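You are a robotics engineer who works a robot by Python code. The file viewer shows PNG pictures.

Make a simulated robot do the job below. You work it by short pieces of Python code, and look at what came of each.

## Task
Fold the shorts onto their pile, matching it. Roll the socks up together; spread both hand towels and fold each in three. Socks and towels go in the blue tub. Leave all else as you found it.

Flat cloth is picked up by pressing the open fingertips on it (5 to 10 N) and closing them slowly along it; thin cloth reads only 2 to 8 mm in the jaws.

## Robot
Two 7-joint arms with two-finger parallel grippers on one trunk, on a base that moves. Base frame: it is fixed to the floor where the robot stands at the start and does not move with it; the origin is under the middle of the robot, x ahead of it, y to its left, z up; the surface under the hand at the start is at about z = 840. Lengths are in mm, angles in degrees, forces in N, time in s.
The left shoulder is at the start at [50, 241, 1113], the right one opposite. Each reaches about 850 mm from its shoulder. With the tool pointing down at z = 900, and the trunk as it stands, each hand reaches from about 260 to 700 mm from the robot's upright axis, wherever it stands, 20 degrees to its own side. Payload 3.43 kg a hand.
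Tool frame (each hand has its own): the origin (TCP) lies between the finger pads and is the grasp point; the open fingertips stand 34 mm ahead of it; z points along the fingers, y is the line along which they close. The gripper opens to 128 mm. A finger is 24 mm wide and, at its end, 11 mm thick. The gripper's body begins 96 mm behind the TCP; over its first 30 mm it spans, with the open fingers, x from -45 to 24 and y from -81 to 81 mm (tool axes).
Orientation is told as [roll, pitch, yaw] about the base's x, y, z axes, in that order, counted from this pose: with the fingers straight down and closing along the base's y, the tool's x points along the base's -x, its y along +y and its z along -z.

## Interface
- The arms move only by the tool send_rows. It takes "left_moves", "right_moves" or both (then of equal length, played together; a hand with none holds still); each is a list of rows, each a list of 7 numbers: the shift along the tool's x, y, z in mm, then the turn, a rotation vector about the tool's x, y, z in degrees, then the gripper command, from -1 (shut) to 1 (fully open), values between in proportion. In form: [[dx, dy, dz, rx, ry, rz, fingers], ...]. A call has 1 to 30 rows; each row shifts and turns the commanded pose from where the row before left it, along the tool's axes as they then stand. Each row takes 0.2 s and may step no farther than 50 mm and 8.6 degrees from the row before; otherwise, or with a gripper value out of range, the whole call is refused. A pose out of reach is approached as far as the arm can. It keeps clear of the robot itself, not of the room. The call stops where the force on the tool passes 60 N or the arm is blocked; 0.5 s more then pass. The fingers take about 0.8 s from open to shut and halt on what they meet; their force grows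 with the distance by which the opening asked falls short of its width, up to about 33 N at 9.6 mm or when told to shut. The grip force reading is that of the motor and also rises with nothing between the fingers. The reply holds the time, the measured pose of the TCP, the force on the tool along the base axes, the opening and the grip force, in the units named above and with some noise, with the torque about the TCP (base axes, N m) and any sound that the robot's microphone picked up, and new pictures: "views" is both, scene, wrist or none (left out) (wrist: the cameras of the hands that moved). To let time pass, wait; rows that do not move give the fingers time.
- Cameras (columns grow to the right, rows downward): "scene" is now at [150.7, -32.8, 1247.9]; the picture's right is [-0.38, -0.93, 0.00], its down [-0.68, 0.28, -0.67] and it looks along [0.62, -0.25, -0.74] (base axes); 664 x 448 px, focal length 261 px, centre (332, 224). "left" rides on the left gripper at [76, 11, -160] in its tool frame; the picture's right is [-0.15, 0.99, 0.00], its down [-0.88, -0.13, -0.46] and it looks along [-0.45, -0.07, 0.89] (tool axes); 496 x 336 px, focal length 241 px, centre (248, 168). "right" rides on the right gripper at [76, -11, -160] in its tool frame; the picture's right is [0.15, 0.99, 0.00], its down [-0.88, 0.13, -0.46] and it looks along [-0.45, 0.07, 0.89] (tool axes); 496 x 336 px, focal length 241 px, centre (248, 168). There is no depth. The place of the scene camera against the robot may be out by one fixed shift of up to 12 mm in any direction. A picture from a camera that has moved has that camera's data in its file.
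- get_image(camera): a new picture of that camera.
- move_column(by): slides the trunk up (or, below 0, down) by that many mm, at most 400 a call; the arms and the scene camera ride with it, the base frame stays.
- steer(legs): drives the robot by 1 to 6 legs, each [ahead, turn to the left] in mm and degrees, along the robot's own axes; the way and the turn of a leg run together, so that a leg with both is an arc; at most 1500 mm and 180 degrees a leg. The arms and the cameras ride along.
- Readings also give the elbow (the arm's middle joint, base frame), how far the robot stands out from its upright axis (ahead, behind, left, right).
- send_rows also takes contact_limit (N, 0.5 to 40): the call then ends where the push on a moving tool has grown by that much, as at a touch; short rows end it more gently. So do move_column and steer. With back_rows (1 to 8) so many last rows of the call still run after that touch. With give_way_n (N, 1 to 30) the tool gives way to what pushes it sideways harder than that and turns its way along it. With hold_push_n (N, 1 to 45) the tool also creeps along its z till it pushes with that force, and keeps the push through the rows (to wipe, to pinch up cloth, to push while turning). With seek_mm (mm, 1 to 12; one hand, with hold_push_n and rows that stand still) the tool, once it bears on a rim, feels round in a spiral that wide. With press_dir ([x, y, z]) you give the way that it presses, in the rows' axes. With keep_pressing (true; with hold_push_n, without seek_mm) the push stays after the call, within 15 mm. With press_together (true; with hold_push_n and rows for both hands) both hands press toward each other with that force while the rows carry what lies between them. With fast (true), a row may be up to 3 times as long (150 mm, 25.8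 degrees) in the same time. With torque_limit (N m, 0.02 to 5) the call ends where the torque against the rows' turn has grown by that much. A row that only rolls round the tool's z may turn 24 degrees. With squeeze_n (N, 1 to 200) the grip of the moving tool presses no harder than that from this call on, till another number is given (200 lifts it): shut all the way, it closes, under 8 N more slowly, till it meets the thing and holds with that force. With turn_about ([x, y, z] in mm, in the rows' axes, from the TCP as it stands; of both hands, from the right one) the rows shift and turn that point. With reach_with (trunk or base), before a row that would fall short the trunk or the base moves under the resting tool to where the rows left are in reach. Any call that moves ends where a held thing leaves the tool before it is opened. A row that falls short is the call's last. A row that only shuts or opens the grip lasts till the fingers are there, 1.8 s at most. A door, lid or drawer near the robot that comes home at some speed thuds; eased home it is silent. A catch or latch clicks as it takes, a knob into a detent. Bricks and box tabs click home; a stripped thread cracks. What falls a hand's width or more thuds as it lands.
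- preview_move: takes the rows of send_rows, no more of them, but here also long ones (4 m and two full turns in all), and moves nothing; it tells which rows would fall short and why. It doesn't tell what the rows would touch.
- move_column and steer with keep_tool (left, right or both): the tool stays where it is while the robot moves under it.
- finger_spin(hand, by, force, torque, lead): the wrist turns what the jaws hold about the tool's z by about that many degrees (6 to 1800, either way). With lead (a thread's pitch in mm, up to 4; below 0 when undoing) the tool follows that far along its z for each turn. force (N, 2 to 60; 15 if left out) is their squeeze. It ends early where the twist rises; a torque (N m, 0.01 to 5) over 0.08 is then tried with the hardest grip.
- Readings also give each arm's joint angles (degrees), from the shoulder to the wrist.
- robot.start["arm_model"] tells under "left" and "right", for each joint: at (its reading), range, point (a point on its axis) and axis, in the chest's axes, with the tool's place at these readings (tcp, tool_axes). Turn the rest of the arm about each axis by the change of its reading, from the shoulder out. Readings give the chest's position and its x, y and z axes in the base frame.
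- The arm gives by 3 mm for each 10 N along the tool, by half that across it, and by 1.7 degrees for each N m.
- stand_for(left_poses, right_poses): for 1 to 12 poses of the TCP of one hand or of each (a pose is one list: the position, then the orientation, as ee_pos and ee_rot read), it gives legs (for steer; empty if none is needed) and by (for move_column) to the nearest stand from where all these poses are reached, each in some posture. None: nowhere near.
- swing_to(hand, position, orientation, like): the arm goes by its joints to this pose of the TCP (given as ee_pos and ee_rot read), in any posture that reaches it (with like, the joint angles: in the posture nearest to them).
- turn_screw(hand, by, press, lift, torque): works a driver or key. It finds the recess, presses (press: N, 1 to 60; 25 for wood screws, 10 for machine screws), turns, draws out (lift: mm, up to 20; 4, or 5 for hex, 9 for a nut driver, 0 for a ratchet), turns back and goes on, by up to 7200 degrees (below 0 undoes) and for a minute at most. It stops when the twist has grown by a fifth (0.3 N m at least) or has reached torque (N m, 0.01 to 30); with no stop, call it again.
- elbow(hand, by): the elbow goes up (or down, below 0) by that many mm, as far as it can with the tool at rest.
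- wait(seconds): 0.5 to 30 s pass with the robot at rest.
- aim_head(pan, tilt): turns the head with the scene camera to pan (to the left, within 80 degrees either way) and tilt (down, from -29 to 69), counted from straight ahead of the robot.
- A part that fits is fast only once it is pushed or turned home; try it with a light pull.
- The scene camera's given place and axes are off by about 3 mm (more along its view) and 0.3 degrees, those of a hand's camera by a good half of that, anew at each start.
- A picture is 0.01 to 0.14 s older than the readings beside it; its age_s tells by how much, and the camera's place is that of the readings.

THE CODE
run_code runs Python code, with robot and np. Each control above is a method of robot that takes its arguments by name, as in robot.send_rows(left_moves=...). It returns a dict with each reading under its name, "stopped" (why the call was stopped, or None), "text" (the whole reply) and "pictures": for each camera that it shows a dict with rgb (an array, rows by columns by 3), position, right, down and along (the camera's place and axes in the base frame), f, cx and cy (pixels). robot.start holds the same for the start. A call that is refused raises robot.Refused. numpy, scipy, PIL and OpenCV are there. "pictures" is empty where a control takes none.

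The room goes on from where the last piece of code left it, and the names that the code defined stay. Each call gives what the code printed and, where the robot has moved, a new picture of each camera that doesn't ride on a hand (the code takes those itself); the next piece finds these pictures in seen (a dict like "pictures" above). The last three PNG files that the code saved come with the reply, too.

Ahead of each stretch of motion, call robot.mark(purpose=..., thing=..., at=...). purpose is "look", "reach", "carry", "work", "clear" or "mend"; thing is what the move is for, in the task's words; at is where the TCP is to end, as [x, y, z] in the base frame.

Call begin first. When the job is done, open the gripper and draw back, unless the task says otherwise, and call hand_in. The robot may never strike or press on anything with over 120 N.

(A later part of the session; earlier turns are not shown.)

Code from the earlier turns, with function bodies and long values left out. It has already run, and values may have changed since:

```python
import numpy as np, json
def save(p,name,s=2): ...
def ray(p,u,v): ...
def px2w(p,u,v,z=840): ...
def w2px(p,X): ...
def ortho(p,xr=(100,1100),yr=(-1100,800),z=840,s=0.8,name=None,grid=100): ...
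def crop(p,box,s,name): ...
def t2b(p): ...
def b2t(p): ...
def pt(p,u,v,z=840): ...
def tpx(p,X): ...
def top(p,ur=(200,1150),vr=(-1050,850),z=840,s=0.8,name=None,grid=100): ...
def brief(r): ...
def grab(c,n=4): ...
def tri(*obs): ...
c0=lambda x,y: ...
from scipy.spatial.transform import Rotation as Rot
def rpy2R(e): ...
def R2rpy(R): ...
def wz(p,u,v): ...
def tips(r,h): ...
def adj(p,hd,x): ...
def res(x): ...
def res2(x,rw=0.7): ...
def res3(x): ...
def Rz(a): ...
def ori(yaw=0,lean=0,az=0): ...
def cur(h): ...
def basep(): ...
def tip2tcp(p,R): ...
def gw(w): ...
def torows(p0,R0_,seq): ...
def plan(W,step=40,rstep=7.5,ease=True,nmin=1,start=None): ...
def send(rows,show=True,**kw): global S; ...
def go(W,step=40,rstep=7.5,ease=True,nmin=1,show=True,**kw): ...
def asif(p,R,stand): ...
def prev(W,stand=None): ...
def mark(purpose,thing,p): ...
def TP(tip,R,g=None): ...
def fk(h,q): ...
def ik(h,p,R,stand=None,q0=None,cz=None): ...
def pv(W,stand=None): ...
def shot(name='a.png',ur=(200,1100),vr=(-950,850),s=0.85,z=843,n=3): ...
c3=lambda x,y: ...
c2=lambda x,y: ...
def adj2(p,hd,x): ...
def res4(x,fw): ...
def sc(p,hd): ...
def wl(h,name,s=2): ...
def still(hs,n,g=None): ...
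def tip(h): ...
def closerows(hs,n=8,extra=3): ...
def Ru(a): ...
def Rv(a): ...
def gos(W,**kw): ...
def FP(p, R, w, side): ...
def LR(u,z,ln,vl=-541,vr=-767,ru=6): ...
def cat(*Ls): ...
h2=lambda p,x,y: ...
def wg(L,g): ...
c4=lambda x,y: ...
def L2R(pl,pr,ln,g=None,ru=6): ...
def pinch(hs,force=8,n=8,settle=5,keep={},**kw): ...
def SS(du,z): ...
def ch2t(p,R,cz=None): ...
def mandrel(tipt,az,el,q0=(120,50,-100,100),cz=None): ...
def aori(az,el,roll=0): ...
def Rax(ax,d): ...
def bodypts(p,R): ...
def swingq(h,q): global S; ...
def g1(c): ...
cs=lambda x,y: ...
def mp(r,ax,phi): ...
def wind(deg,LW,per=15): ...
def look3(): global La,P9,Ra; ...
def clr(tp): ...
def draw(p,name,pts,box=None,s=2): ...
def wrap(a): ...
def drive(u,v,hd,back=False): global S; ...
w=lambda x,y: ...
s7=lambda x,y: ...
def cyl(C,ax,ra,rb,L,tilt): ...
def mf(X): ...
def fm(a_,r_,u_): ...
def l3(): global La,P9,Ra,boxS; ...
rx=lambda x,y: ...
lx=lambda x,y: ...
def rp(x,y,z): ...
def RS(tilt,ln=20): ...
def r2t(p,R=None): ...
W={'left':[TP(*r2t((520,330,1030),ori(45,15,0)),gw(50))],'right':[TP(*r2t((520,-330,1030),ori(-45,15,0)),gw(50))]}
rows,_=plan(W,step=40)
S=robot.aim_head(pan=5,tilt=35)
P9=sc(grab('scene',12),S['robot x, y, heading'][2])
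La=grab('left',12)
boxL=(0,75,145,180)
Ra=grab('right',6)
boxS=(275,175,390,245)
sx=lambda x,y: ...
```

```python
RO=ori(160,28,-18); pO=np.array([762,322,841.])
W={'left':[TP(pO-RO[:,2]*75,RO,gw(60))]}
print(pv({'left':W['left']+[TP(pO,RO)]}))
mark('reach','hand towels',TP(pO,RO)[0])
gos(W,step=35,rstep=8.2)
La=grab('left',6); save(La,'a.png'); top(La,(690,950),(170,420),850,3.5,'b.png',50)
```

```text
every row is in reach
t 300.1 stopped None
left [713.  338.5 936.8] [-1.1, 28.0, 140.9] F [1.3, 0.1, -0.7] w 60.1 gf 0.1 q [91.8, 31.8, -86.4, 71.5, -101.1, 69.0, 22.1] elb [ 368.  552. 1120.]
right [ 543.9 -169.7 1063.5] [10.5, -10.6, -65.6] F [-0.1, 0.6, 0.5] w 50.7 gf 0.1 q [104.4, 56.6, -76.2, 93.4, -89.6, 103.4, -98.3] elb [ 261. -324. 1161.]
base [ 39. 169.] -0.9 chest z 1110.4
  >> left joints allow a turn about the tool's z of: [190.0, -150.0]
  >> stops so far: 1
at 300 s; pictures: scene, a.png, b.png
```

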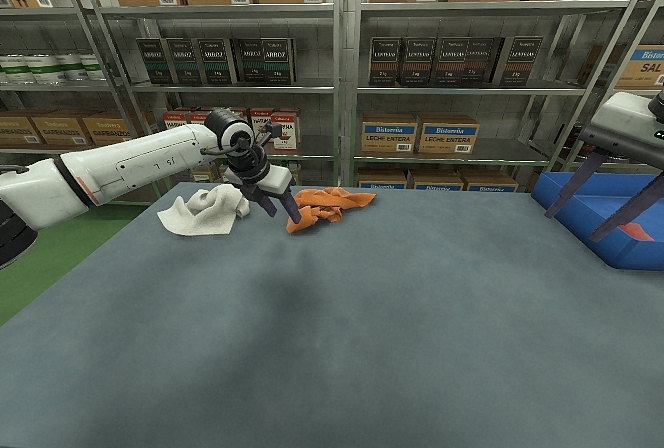

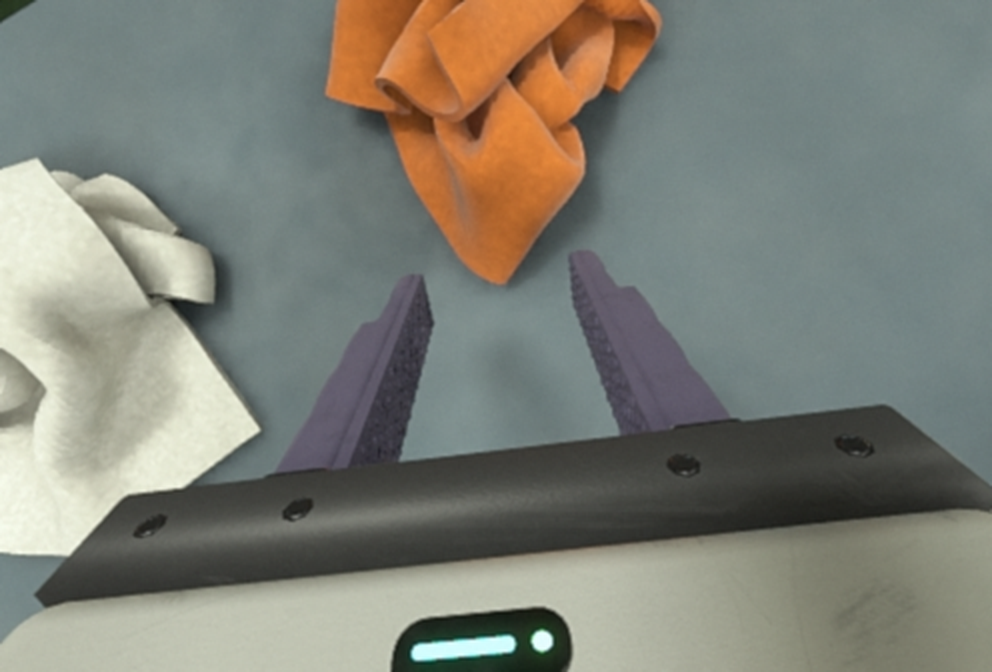

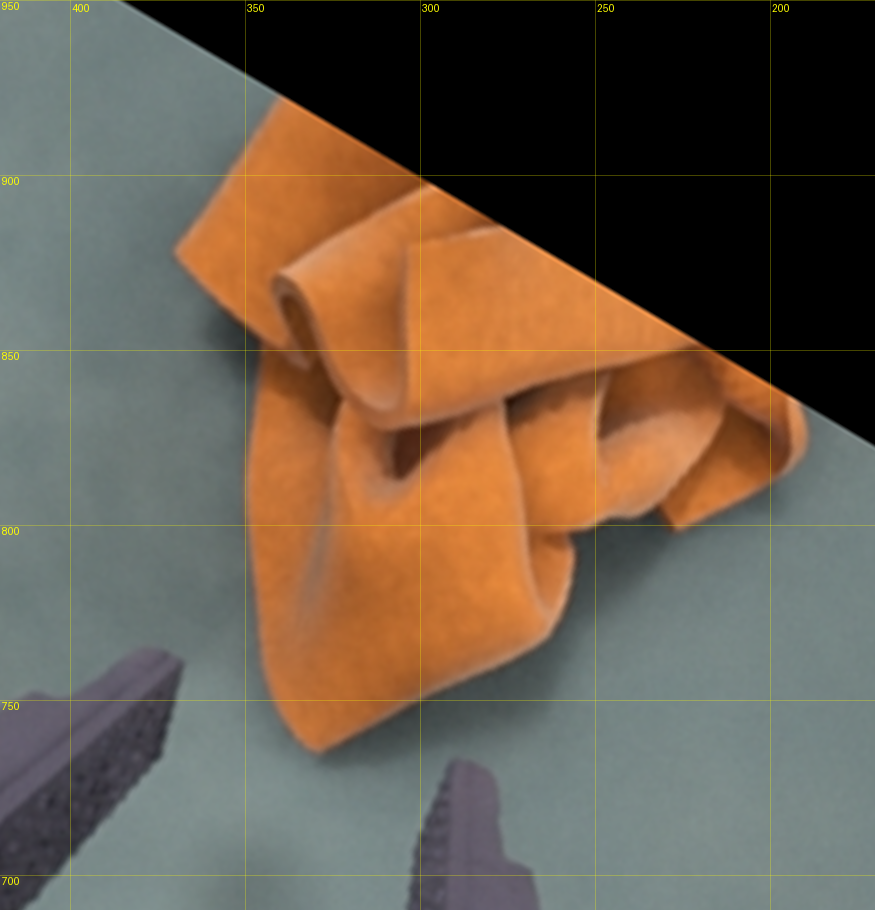

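```python
Lb=grab('left',12); boxB=(150,0,345,150); crop(Lb,boxB,6,'a.png')
bx=lambda x,y:(Lb,boxB[0]+x/6,boxB[1]+y/6)
for nm,obs in [('A',[sx(120,285),h2(Lb,326,95)]),('B',[sx(268,190),h2(Lb,428,35)]),('C',[sx(565,478),h2(Lb,620,92)]),('C2',[sx(640,462),h2(Lb,620,92)]),('tip',[sx(150,592),h2(Lb,502,285)]),('loop',[sx(200,245),h2(Lb,376,80)])]:
    print(nm,tri(*obs))
```

```text
A (array([877.6, 369.1, 850.9]), [0.8, 0.8])
B (array([838.2, 309.6, 909.2]), [0.7, 0.7])
C (array([802.6, 222.1, 837.4]), [0.4, 0.4])
C2 (array([810.1, 209.5, 831.7]), [10.1, 10.1])
tip (array([736.6, 330.4, 840.5]), [0.5, 0.5])
loop (array([852. , 337.3, 881. ]), [2.2, 2.2])
at 300 s; pictures: a.png
```

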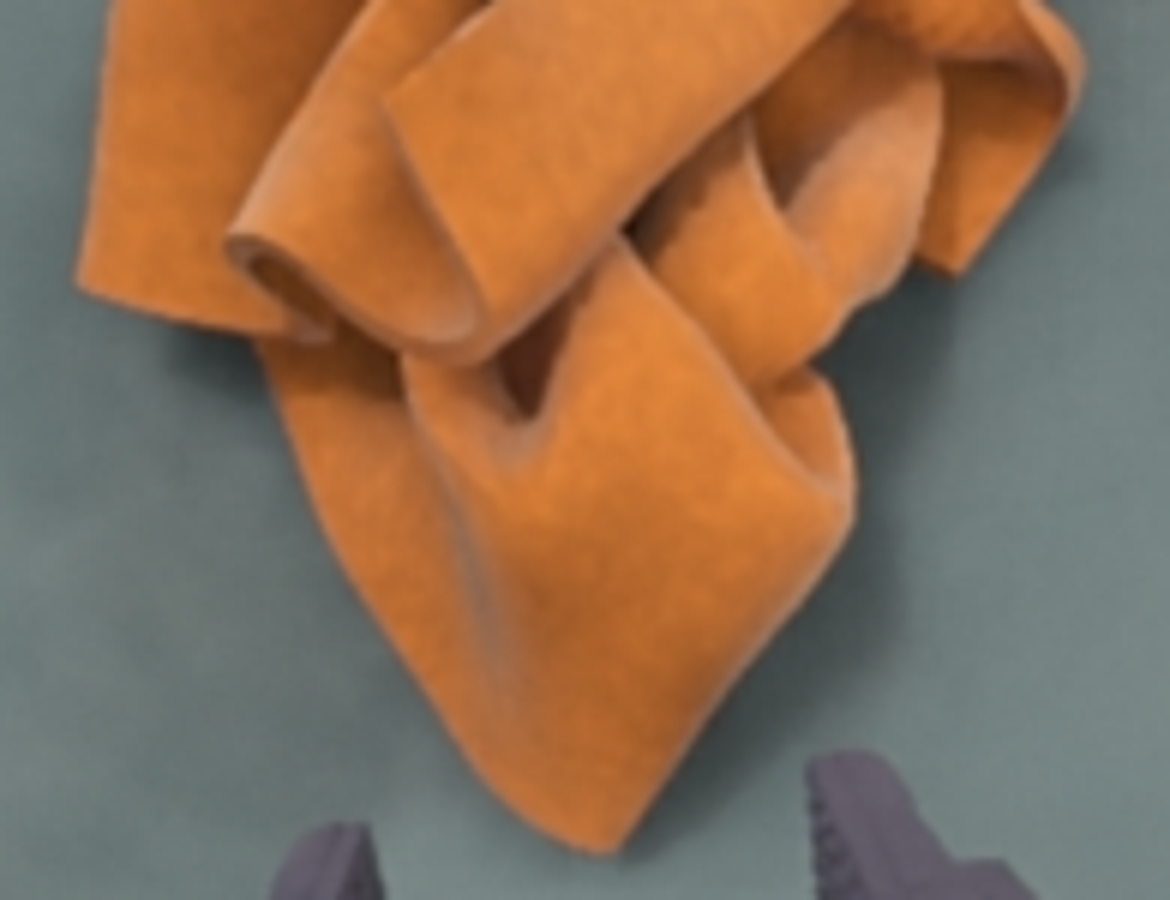

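```python
def rt_(o): d=b2t(ray(*o)); return b2t(o[0]['position']),d/np.linalg.norm(d)
def edge3(a1,a2,b):
    o,d1=rt_(a1); _,d2=rt_(a2); nn=np.cross(d1,d2); o2,d=rt_(b); return o2+d*((o-o2)@nn)/(d@nn)
boxL=(0,75,145,180); l1=lambda x,y:(La0,boxL[0]+x/8,boxL[1]+y/8)
print(edge3(sx(268,190),sx(400,192),bx(385,100)),edge3(sx(268,190),sx(400,192),bx(480,22)))
print(tri(sx(262,225),bx(440,190)),tri(sx(255,275),bx(485,310)),tri(sx(235,310),bx(450,355)))
B=np.array([838,309.6,909.])
RB=aori(-50,-32,0); pB=B+np.array([2,-20,-11])
print(RB.round(2))
for dd in (70,0):
    for sd in (-1,1): print(dd,sd,(pB-RB[:,2]*dd+RB[:,1]*sd*22).round())
print((RB.T@(B-pB)).round())
W={'left':[TP(pB-RB[:,2]*60+[0,0,8],RB,gw(46)),TP(pB,RB)]}
print(pv(W),ik('left',W['left'][1][0],RB))
```

```text
[840.15712865 308.31282336 907.78278671] [844.67378554 290.68788223 905.66786352]
(array([824.8, 308.5, 905.8]), [1.5, 1.5]) (array([810.6, 309.3, 897.3]), [0.8, 0.8]) (array([814. , 316.6, 883.4]), [0.9, 0.9])
[[ 0.34 -0.77  0.55]
 [-0.41 -0.64 -0.65]
 [ 0.85  0.   -0.53]]
70 -1 [819. 349. 935.]
70 1 [785. 321. 935.]
0 -1 [857. 304. 898.]
0 1 [823. 275. 898.]
[  1. -11. -20.]
every row is in reach (array([ 77.,  15., -55.,  22., -74.,  54., -63.]), 0.1, array([349., 306., -56.]))
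at 300 s; pictures: scene
```

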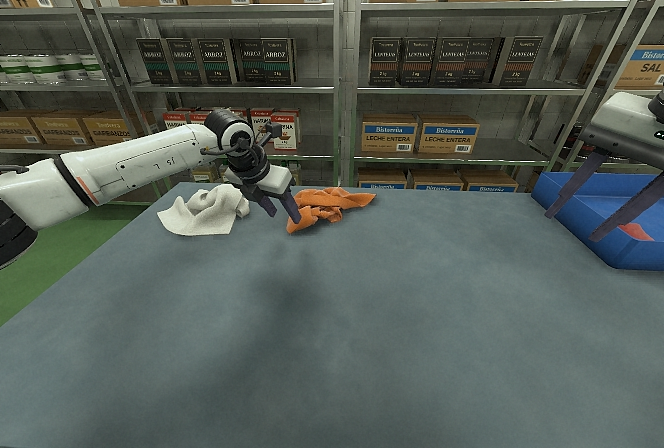

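```python
RB=aori(-52,-25,-75); pB=np.array([834,287,905.]); 
W={'left':[TP([745,365,950],Rot.from_matrix([cur('left')[1],RB]).mean().as_matrix(),gw(40)),TP(pB-RB[:,2]*50+[0,0,-8],RB,gw(30))]}
print(pv({'left':W['left']+[TP(pB,RB)]}),ik('left',TP(pB,RB)[0],RB,q0=(77,15,-55,22,-74,54,12)))
mark('reach','hand towels',TP(pB,RB)[0])
gos(W,step=25,rstep=8.2)
Lb=grab('left',8); crop(Lb,(150,30,345,220),5,'a.png'); P9=sc(grab('scene',6),S['robot x, y, heading'][2]); crop(P9,(245,155,360,245),9,'b.png')
```

```text
every row is in reach (array([ 72.,  18., -50.,  28., -70.,  52.,   6.]), 0.0, array([339., 324., -78.]))
t 302.5 stopped None
left [787.6 346.9 933.5] [64.1, 13.5, -167.1] F [1.1, 0.9, -0.8] w 30.9 gf 0.0 q [71.0, 30.9, -59.5, 45.0, -62.7, 48.9, 13.0] elb [ 357.  549. 1030.]
right [ 543.8 -169.7 1063.6] [10.5, -10.6, -65.6] F [-0.6, -0.1, -0.3] w 50.7 gf 0.0 q [104.4, 56.6, -76.3, 93.4, -89.6, 103.4, -98.3] elb [ 261. -324. 1161.]
base [ 39. 169.] -0.9 chest z 1110.4
  >> left joints allow a turn about the tool's z of: [180.0, -170.0]
  >> stops so far: 1
at 302 s; pictures: scene, a.png, b.png
```

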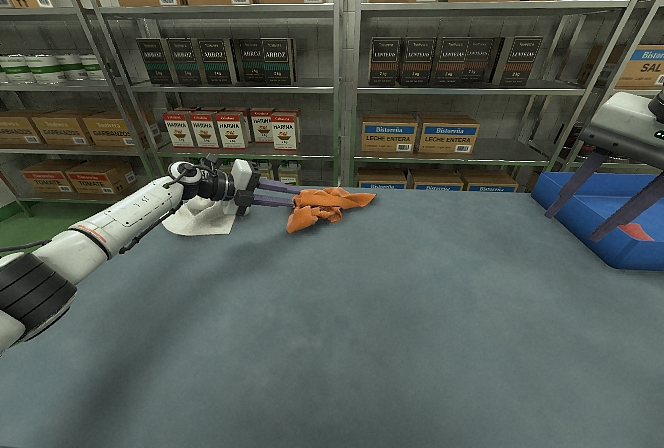

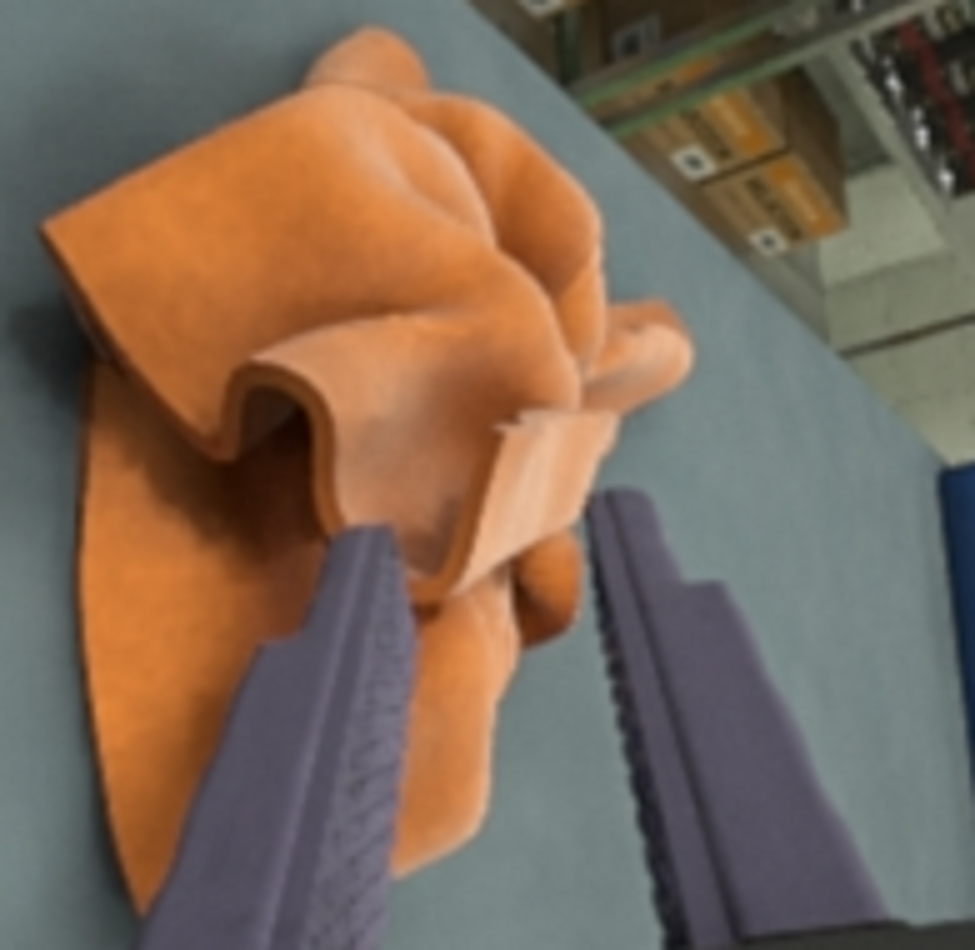

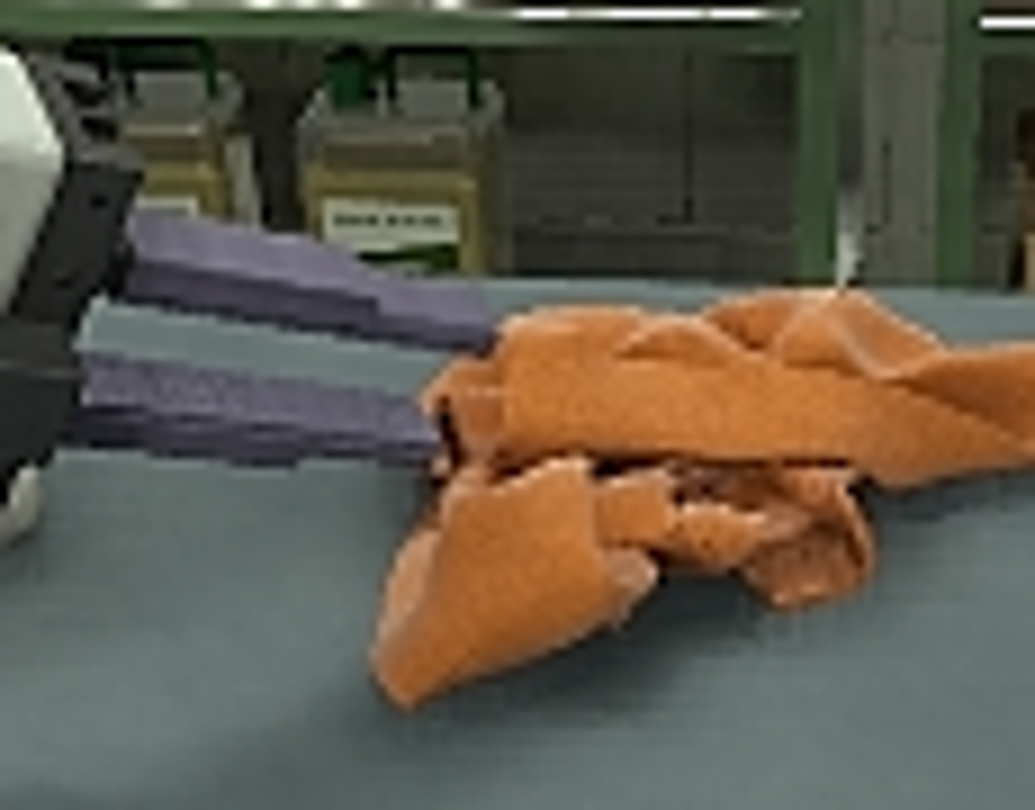

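```python
bx=lambda x,y:(La,150+x/6,y/6); cx_=lambda x,y:(Lb,150+x/5,30+y/5)
for nm,obs in [('B',[bx(385,100),cx_(502,428)]),('curl top',[bx(485,305),cx_(455,580)]),('curl bot',[bx(440,355),cx_(395,590)]),('floor',[bx(350,320),cx_(328,525)]),('loop',[bx(232,238),cx_(268,368)]),('A',[bx(78,285),cx_(42,230)])]:
    X,e=tri(*obs); print(nm,X,e,(RB.T@(X-pB)).round())
print(RB.T@(tip('left')-pB))
```

```text
B [835.4 309.  915.8] [0.6, 0.6] [ 15.  -1. -19.]
curl top [809.1 308.7 902.9] [0.3, 0.3] [-10. -13. -29.]
curl bot [808.2 317.8 896. ] [0.7, 0.7] [ -8. -24. -33.]
floor [821.5 327.7 889.9] [2.2, 2.2] [  7. -33. -30.]
loop [847.6 338.3 885.7] [0.2, 0.2] [ 33. -41. -21.]
A [869.9 368.1 862.2] [0.1, 0.1] [ 61. -75. -20.]
[ -1.20367579  -6.17575169 -46.72737218]
at 302 s; pictures: none, as the robot has not moved
```

```python
pB2=pB+RB@np.array([9,-2,3.])
gos({'left':[TP(pB2-RB[:,2]*28+RB[:,1]*-2,RB,gw(30)),TP(pB2,RB,gw(30))]},step=14,show=False)
Lc=grab('left',3); crop(Lc,(150,30,345,220),4,'a.png')
send({'left':[[0,0,0,0,0,0,-1]]},squeeze_n=200)
Lc=grab('left',3); crop(Lc,(150,30,345,220),4,'b.png')
```

```text
t 305.7 stopped None
left [822.5 314.  917.6] [64.4, 13.8, -167.5] F [1.7, 1.3, 1.5] w 0.0 gf 26.0 q [79.7, 9.7, -54.6, 4.8, -59.1, 57.2, -7.9] elb [ 398.  441. 1067.]
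right [ 543.9 -169.8 1063.5] [10.5, -10.6, -65.6] F [-0.8, 0.1, 0.1] w 50.7 gf 0.0 q [104.3, 56.7, -76.3, 93.5, -89.7, 103.4, -98.2] elb [ 261. -324. 1162.]
base [ 39. 169.] -0.9 chest z 1110.9
  >> left joints allow a turn about the tool's z of: [160.0, -180.0]
  >> stops so far: 1
at 306 s; pictures: scene, a.png, b.png
```

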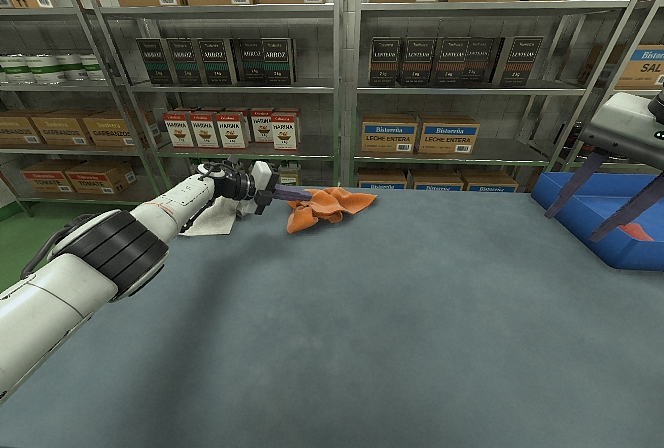

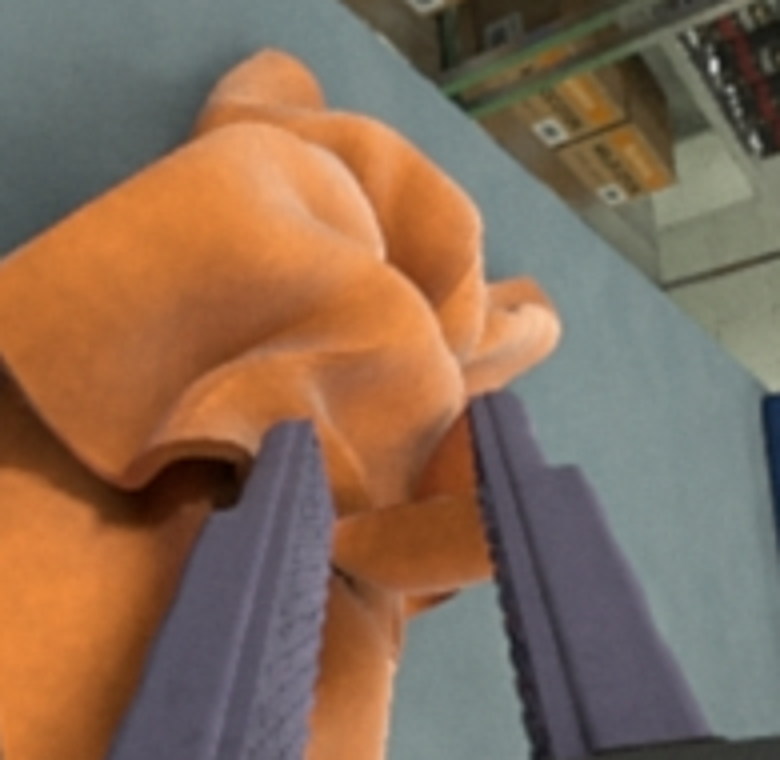

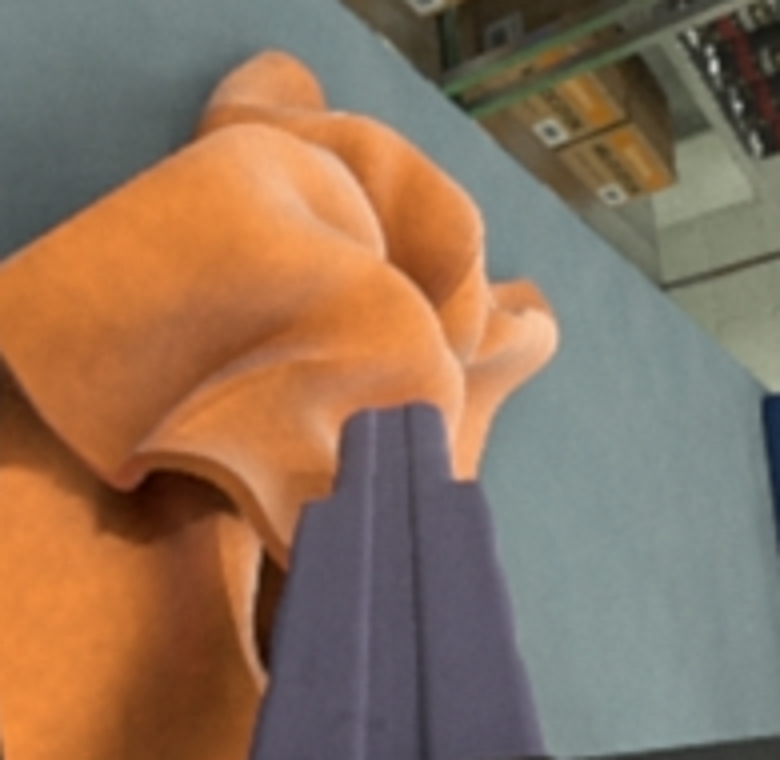

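```python
P9=sc(grab('scene',12),S['robot x, y, heading'][2]); boxS=(265,170,385,245); crop(P9,boxS,9,'a.png'); Lc=grab('left',6); save(Lc,'b.png')
```

```text
at 306 s; pictures: a.png, b.png
```

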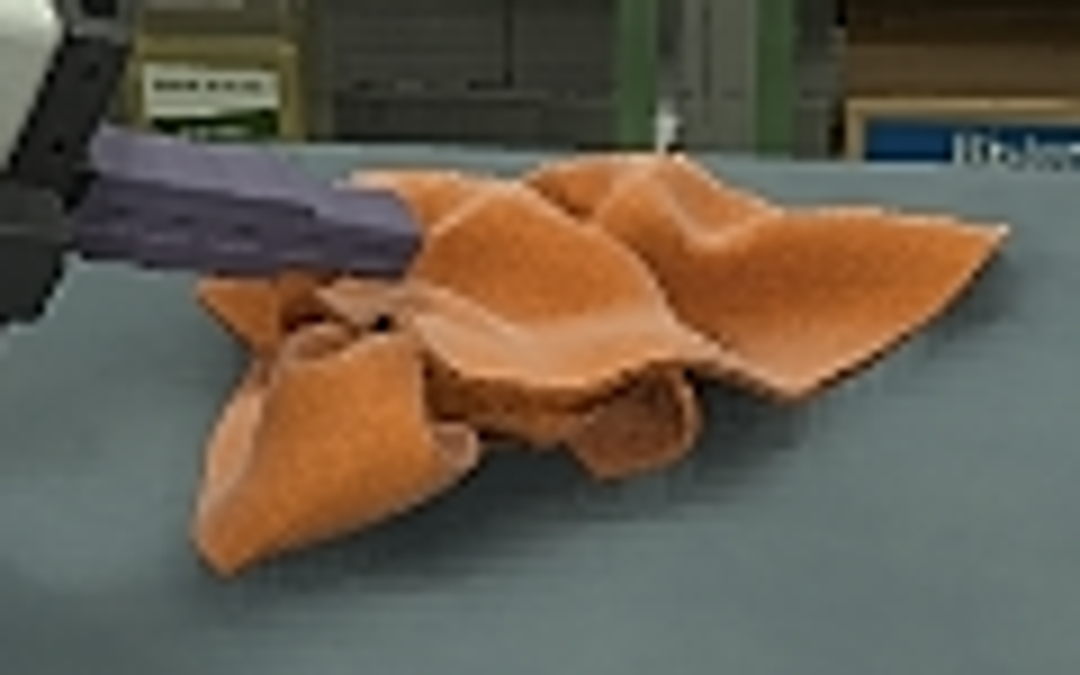

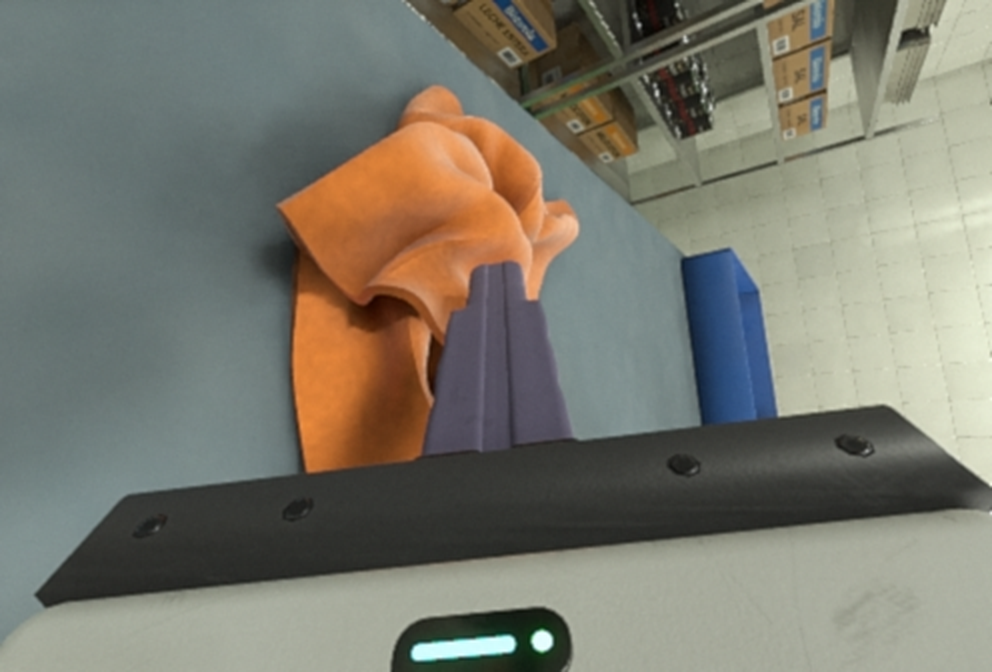

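```python
RA=aori(-12,-47,0); pA=np.array([875,358,841.])
W={'left':[TP([835,325,935],Rot.from_matrix([cur('left')[1]]*3+[RA]).mean().as_matrix(),gw(20)),TP([822,365,925],RA,gw(44))]}
print(pv({'left':W['left']+[TP(pA,RA)]}))
mark('mend','hand towels',TP(pA,RA)[0])
gos(W,step=25,rstep=8.2)
Ld=grab('left',8); crop(Ld,(170,20,370,200),5,'a.png'); P9=sc(grab('scene',8),S['robot x, y, heading'][2]); crop(P9,boxS,9,'b.png'); top(Ld,(740,960),(220,430),855,4,'c.png',25)
```

```text
every row is in reach
t 308.3 stopped None
left [800.7 370.4 950.2] [0.0, 43.2, 149.6] F [0.4, 0.5, -1.9] w 45.0 gf 0.1 q [92.2, 29.1, -92.1, 58.9, -104.7, 49.8, 25.1] elb [ 374.  538. 1121.]
right [ 544.  -169.6 1063.5] [10.5, -10.6, -65.6] F [0.0, -0.1, 0.1] w 50.7 gf 0.0 q [104.3, 56.7, -76.3, 93.5, -89.7, 103.3, -98.2] elb [ 261. -324. 1162.]
base [ 39. 169.] -0.9 chest z 1111.2
  >> left joints allow a turn about the tool's z of: [190.0, -150.0]
  >> stops so far: 1
at 308 s; pictures: scene, a.png, b.png, c.png
```

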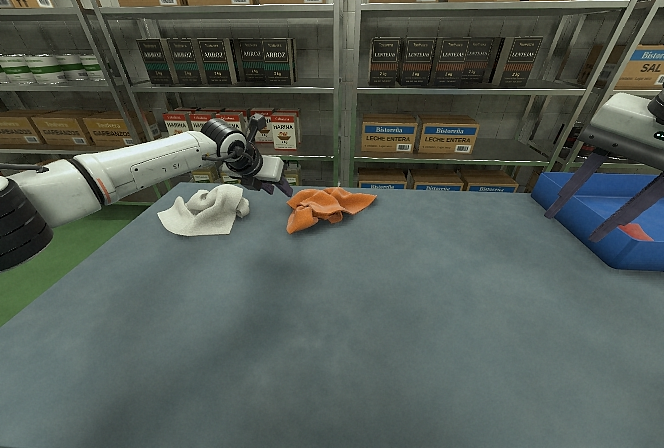

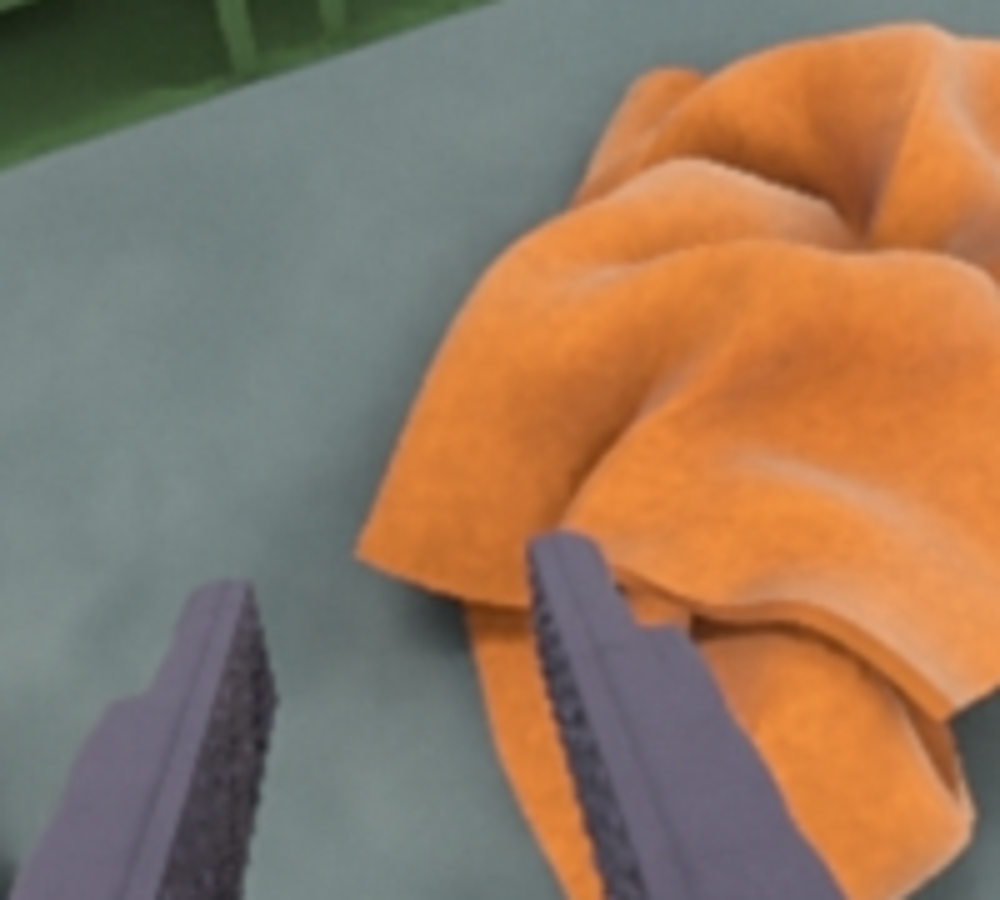

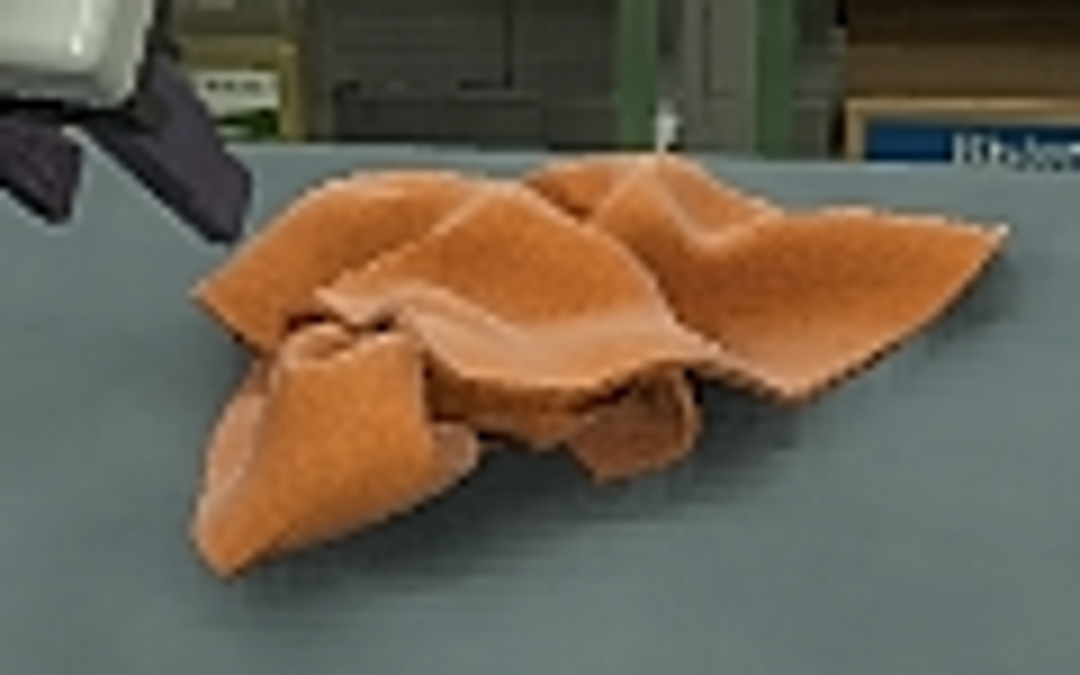

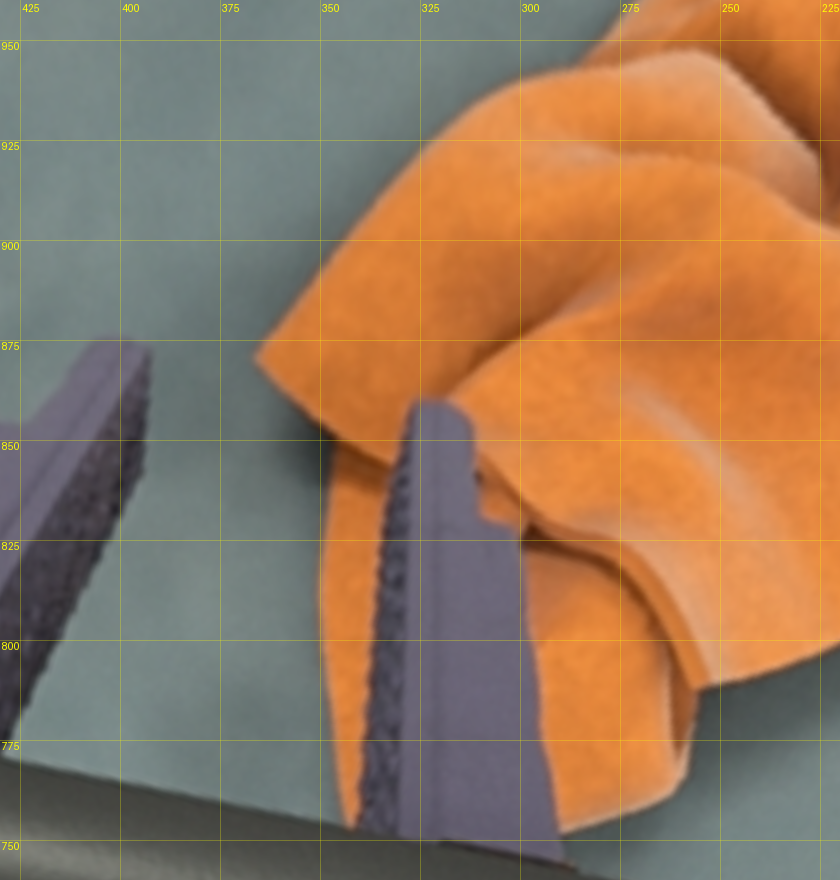

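```python
dx_=lambda x,y:(Ld,170+x/5,20+y/5); sx=lambda x,y:(P9,boxS[0]+x/9,boxS[1]+y/9)
print(tri(dx_(355,553),sx(195,292)),tri(dx_(355,553),h2(Lc,278,208)))
RA=aori(-2,-47,0); pA=np.array([881,361,856.])
mark('reach','hand towels',TP(pA,RA)[0])
gos({'left':[TP([872,362,885],RA,gw(45)),TP(pA,RA,gw(45))]},step=20,show=False)
pinch(['left'],force=7,n=7,settle=4,keep={'left':1})
Le=grab('left',4); crop(Le,(170,20,370,200),5,'a.png')
```

```text
(array([868.5, 366.2, 860.3]), [0.0, 0.0]) (array([865.3, 366.4, 867. ]), [0.1, 0.1])
pressed [('left', array([882.6, 360.1, 857.7]), [-1.7, 2.9, 5.9])]
t 312.2 stopped None
left [859.3 359.3 882.1] [0.4, 43.3, 159.1] F [1.8, 1.6, 9.2] w 32.0 gf 0.0 q [84.4, 2.5, -88.2, 11.6, -100.0, 42.0, 11.2] elb [ 401.  398. 1081.]
right [ 543.1 -169.6 1064.1] [10.6, -10.7, -65.6] F [-0.4, -0.6, 0.5] w 50.7 gf 0.2 q [104.3, 56.7, -76.3, 93.5, -89.7, 103.3, -98.2] elb [ 261. -324. 1162.]
base [ 39. 169.] -0.9 chest z 1111.2
  >> left hand out of reach, approached as far as the arm can: row 2 (row 2: the arm is stretched; short by 1.0 mm and 0.0 degrees)
  >> left joints allow a turn about the tool's z of: [180.0, 0.0]
  >> stops so far: 1
[array([882.6, 358.2, 857.4])]
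at 312 s; pictures: scene, a.png
```

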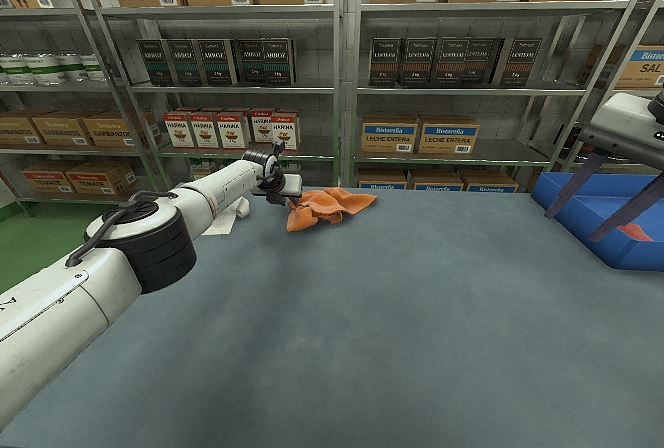

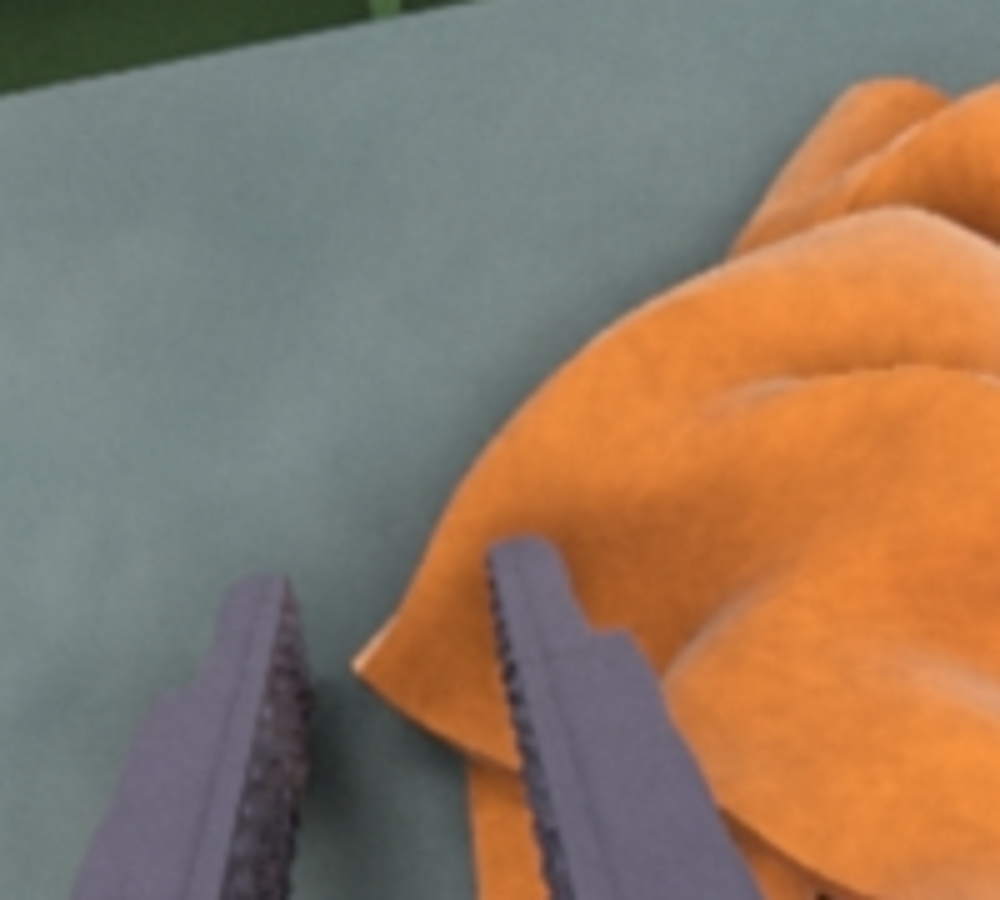

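```python
rows={'left':[[0,dy,0,0,0,0,g_] for dy,g_ in [(1,gw(24)),(3,gw(16)),(3,gw(6)),(2,-1),(0,-1),(0,-1)]]}
send(rows)
Le=grab('left',4); crop(Le,(170,20,370,200),5,'a.png')
```

```text
t 313.5 stopped None
left [859.2 352.1 882.5] [-0.2, 43.3, 159.0] F [2.9, 3.1, 8.6] w 8.1 gf 4.5 q [84.4, -0.3, -89.0, 7.6, -98.6, 41.8, 9.9] elb [ 400.  383. 1082.]
right [ 543.1 -169.7 1064. ] [10.6, -10.7, -65.6] F [-0.6, -0.5, 0.0] w 50.7 gf 0.0 q [104.2, 56.7, -76.3, 93.6, -89.7, 103.3, -98.2] elb [ 261. -324. 1162.]
base [ 39. 169.] -0.9 chest z 1111.7
  >> left joints allow a turn about the tool's z of: [0.0, 0.0]
  >> stops so far: 1
at 314 s; pictures: scene, a.png
```

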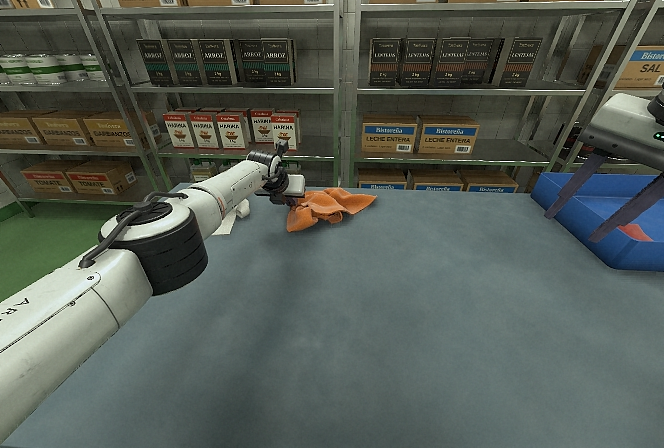

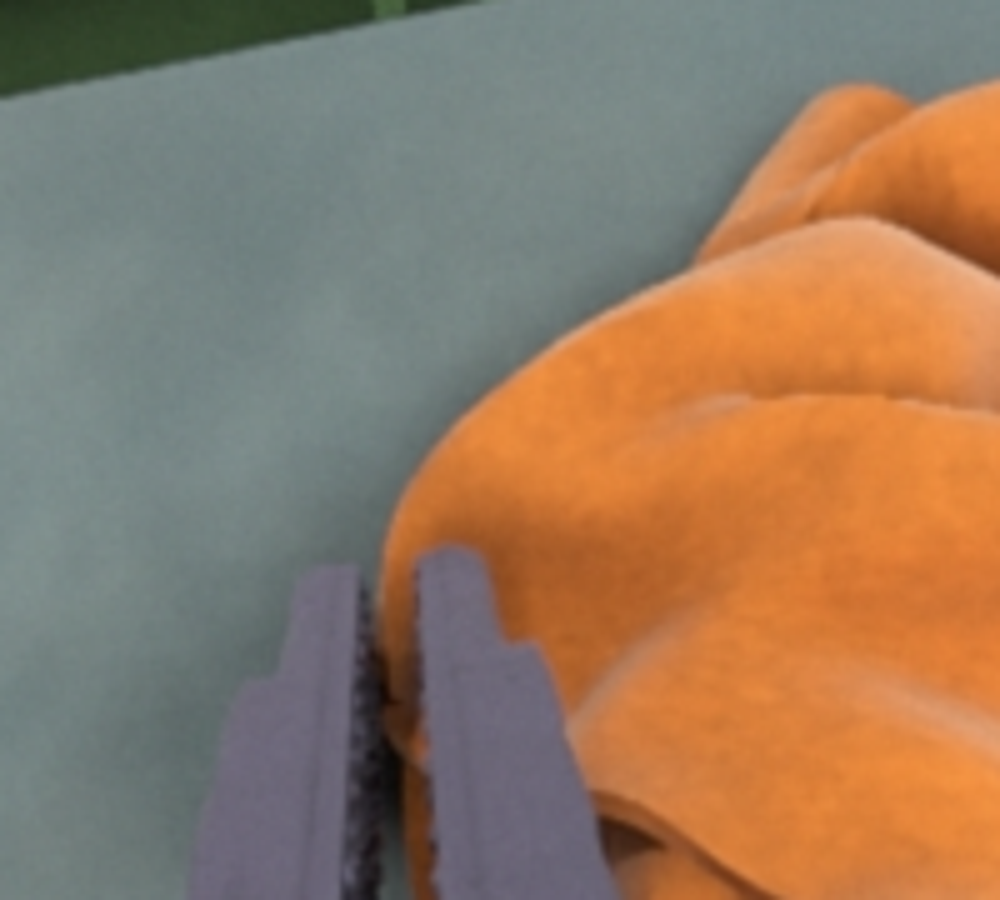

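```python
send({'left':[[0,0,0,0,0,0,-1]]},show=False); print(S['left_grip_width'],S['left_grasp_force'])
mark('work','hand towels',(520,260,1420))
t0=tip('left')
gos({'left':[TP(t0+[-8,0,20],RA,-1),TP(t0+[-40,-10,110],aori(-8,-44,0),-1)]},step=25)
Le=grab('left',4); save(Le,'a.png'); P9=sc(grab('scene',6),S['robot x, y, heading'][2]); crop(P9,(245,130,385,245),8,'b.png')
```

```text
8.1 4.4
t 315.6 stopped None
left [819.1 342.9 987.5] [0.1, 45.6, 153.1] F [1.3, -0.5, -1.0] w 3.9 gf 29.1 q [96.1, 22.6, -94.4, 53.1, -105.4, 50.6, 30.4] elb [ 386.  505. 1141.]
right [ 544.  -169.7 1063.5] [10.5, -10.6, -65.6] F [-0.2, -0.7, 0.4] w 50.7 gf 0.0 q [104.3, 56.7, -76.3, 93.5, -89.7, 103.3, -98.2] elb [ 261. -324. 1162.]
base [ 39. 169.] -0.9 chest z 1111.4
  >> left joints allow a turn about the tool's z of: [200.0, -140.0]
  >> stops so far: 1
at 316 s; pictures: scene, a.png, b.png
```

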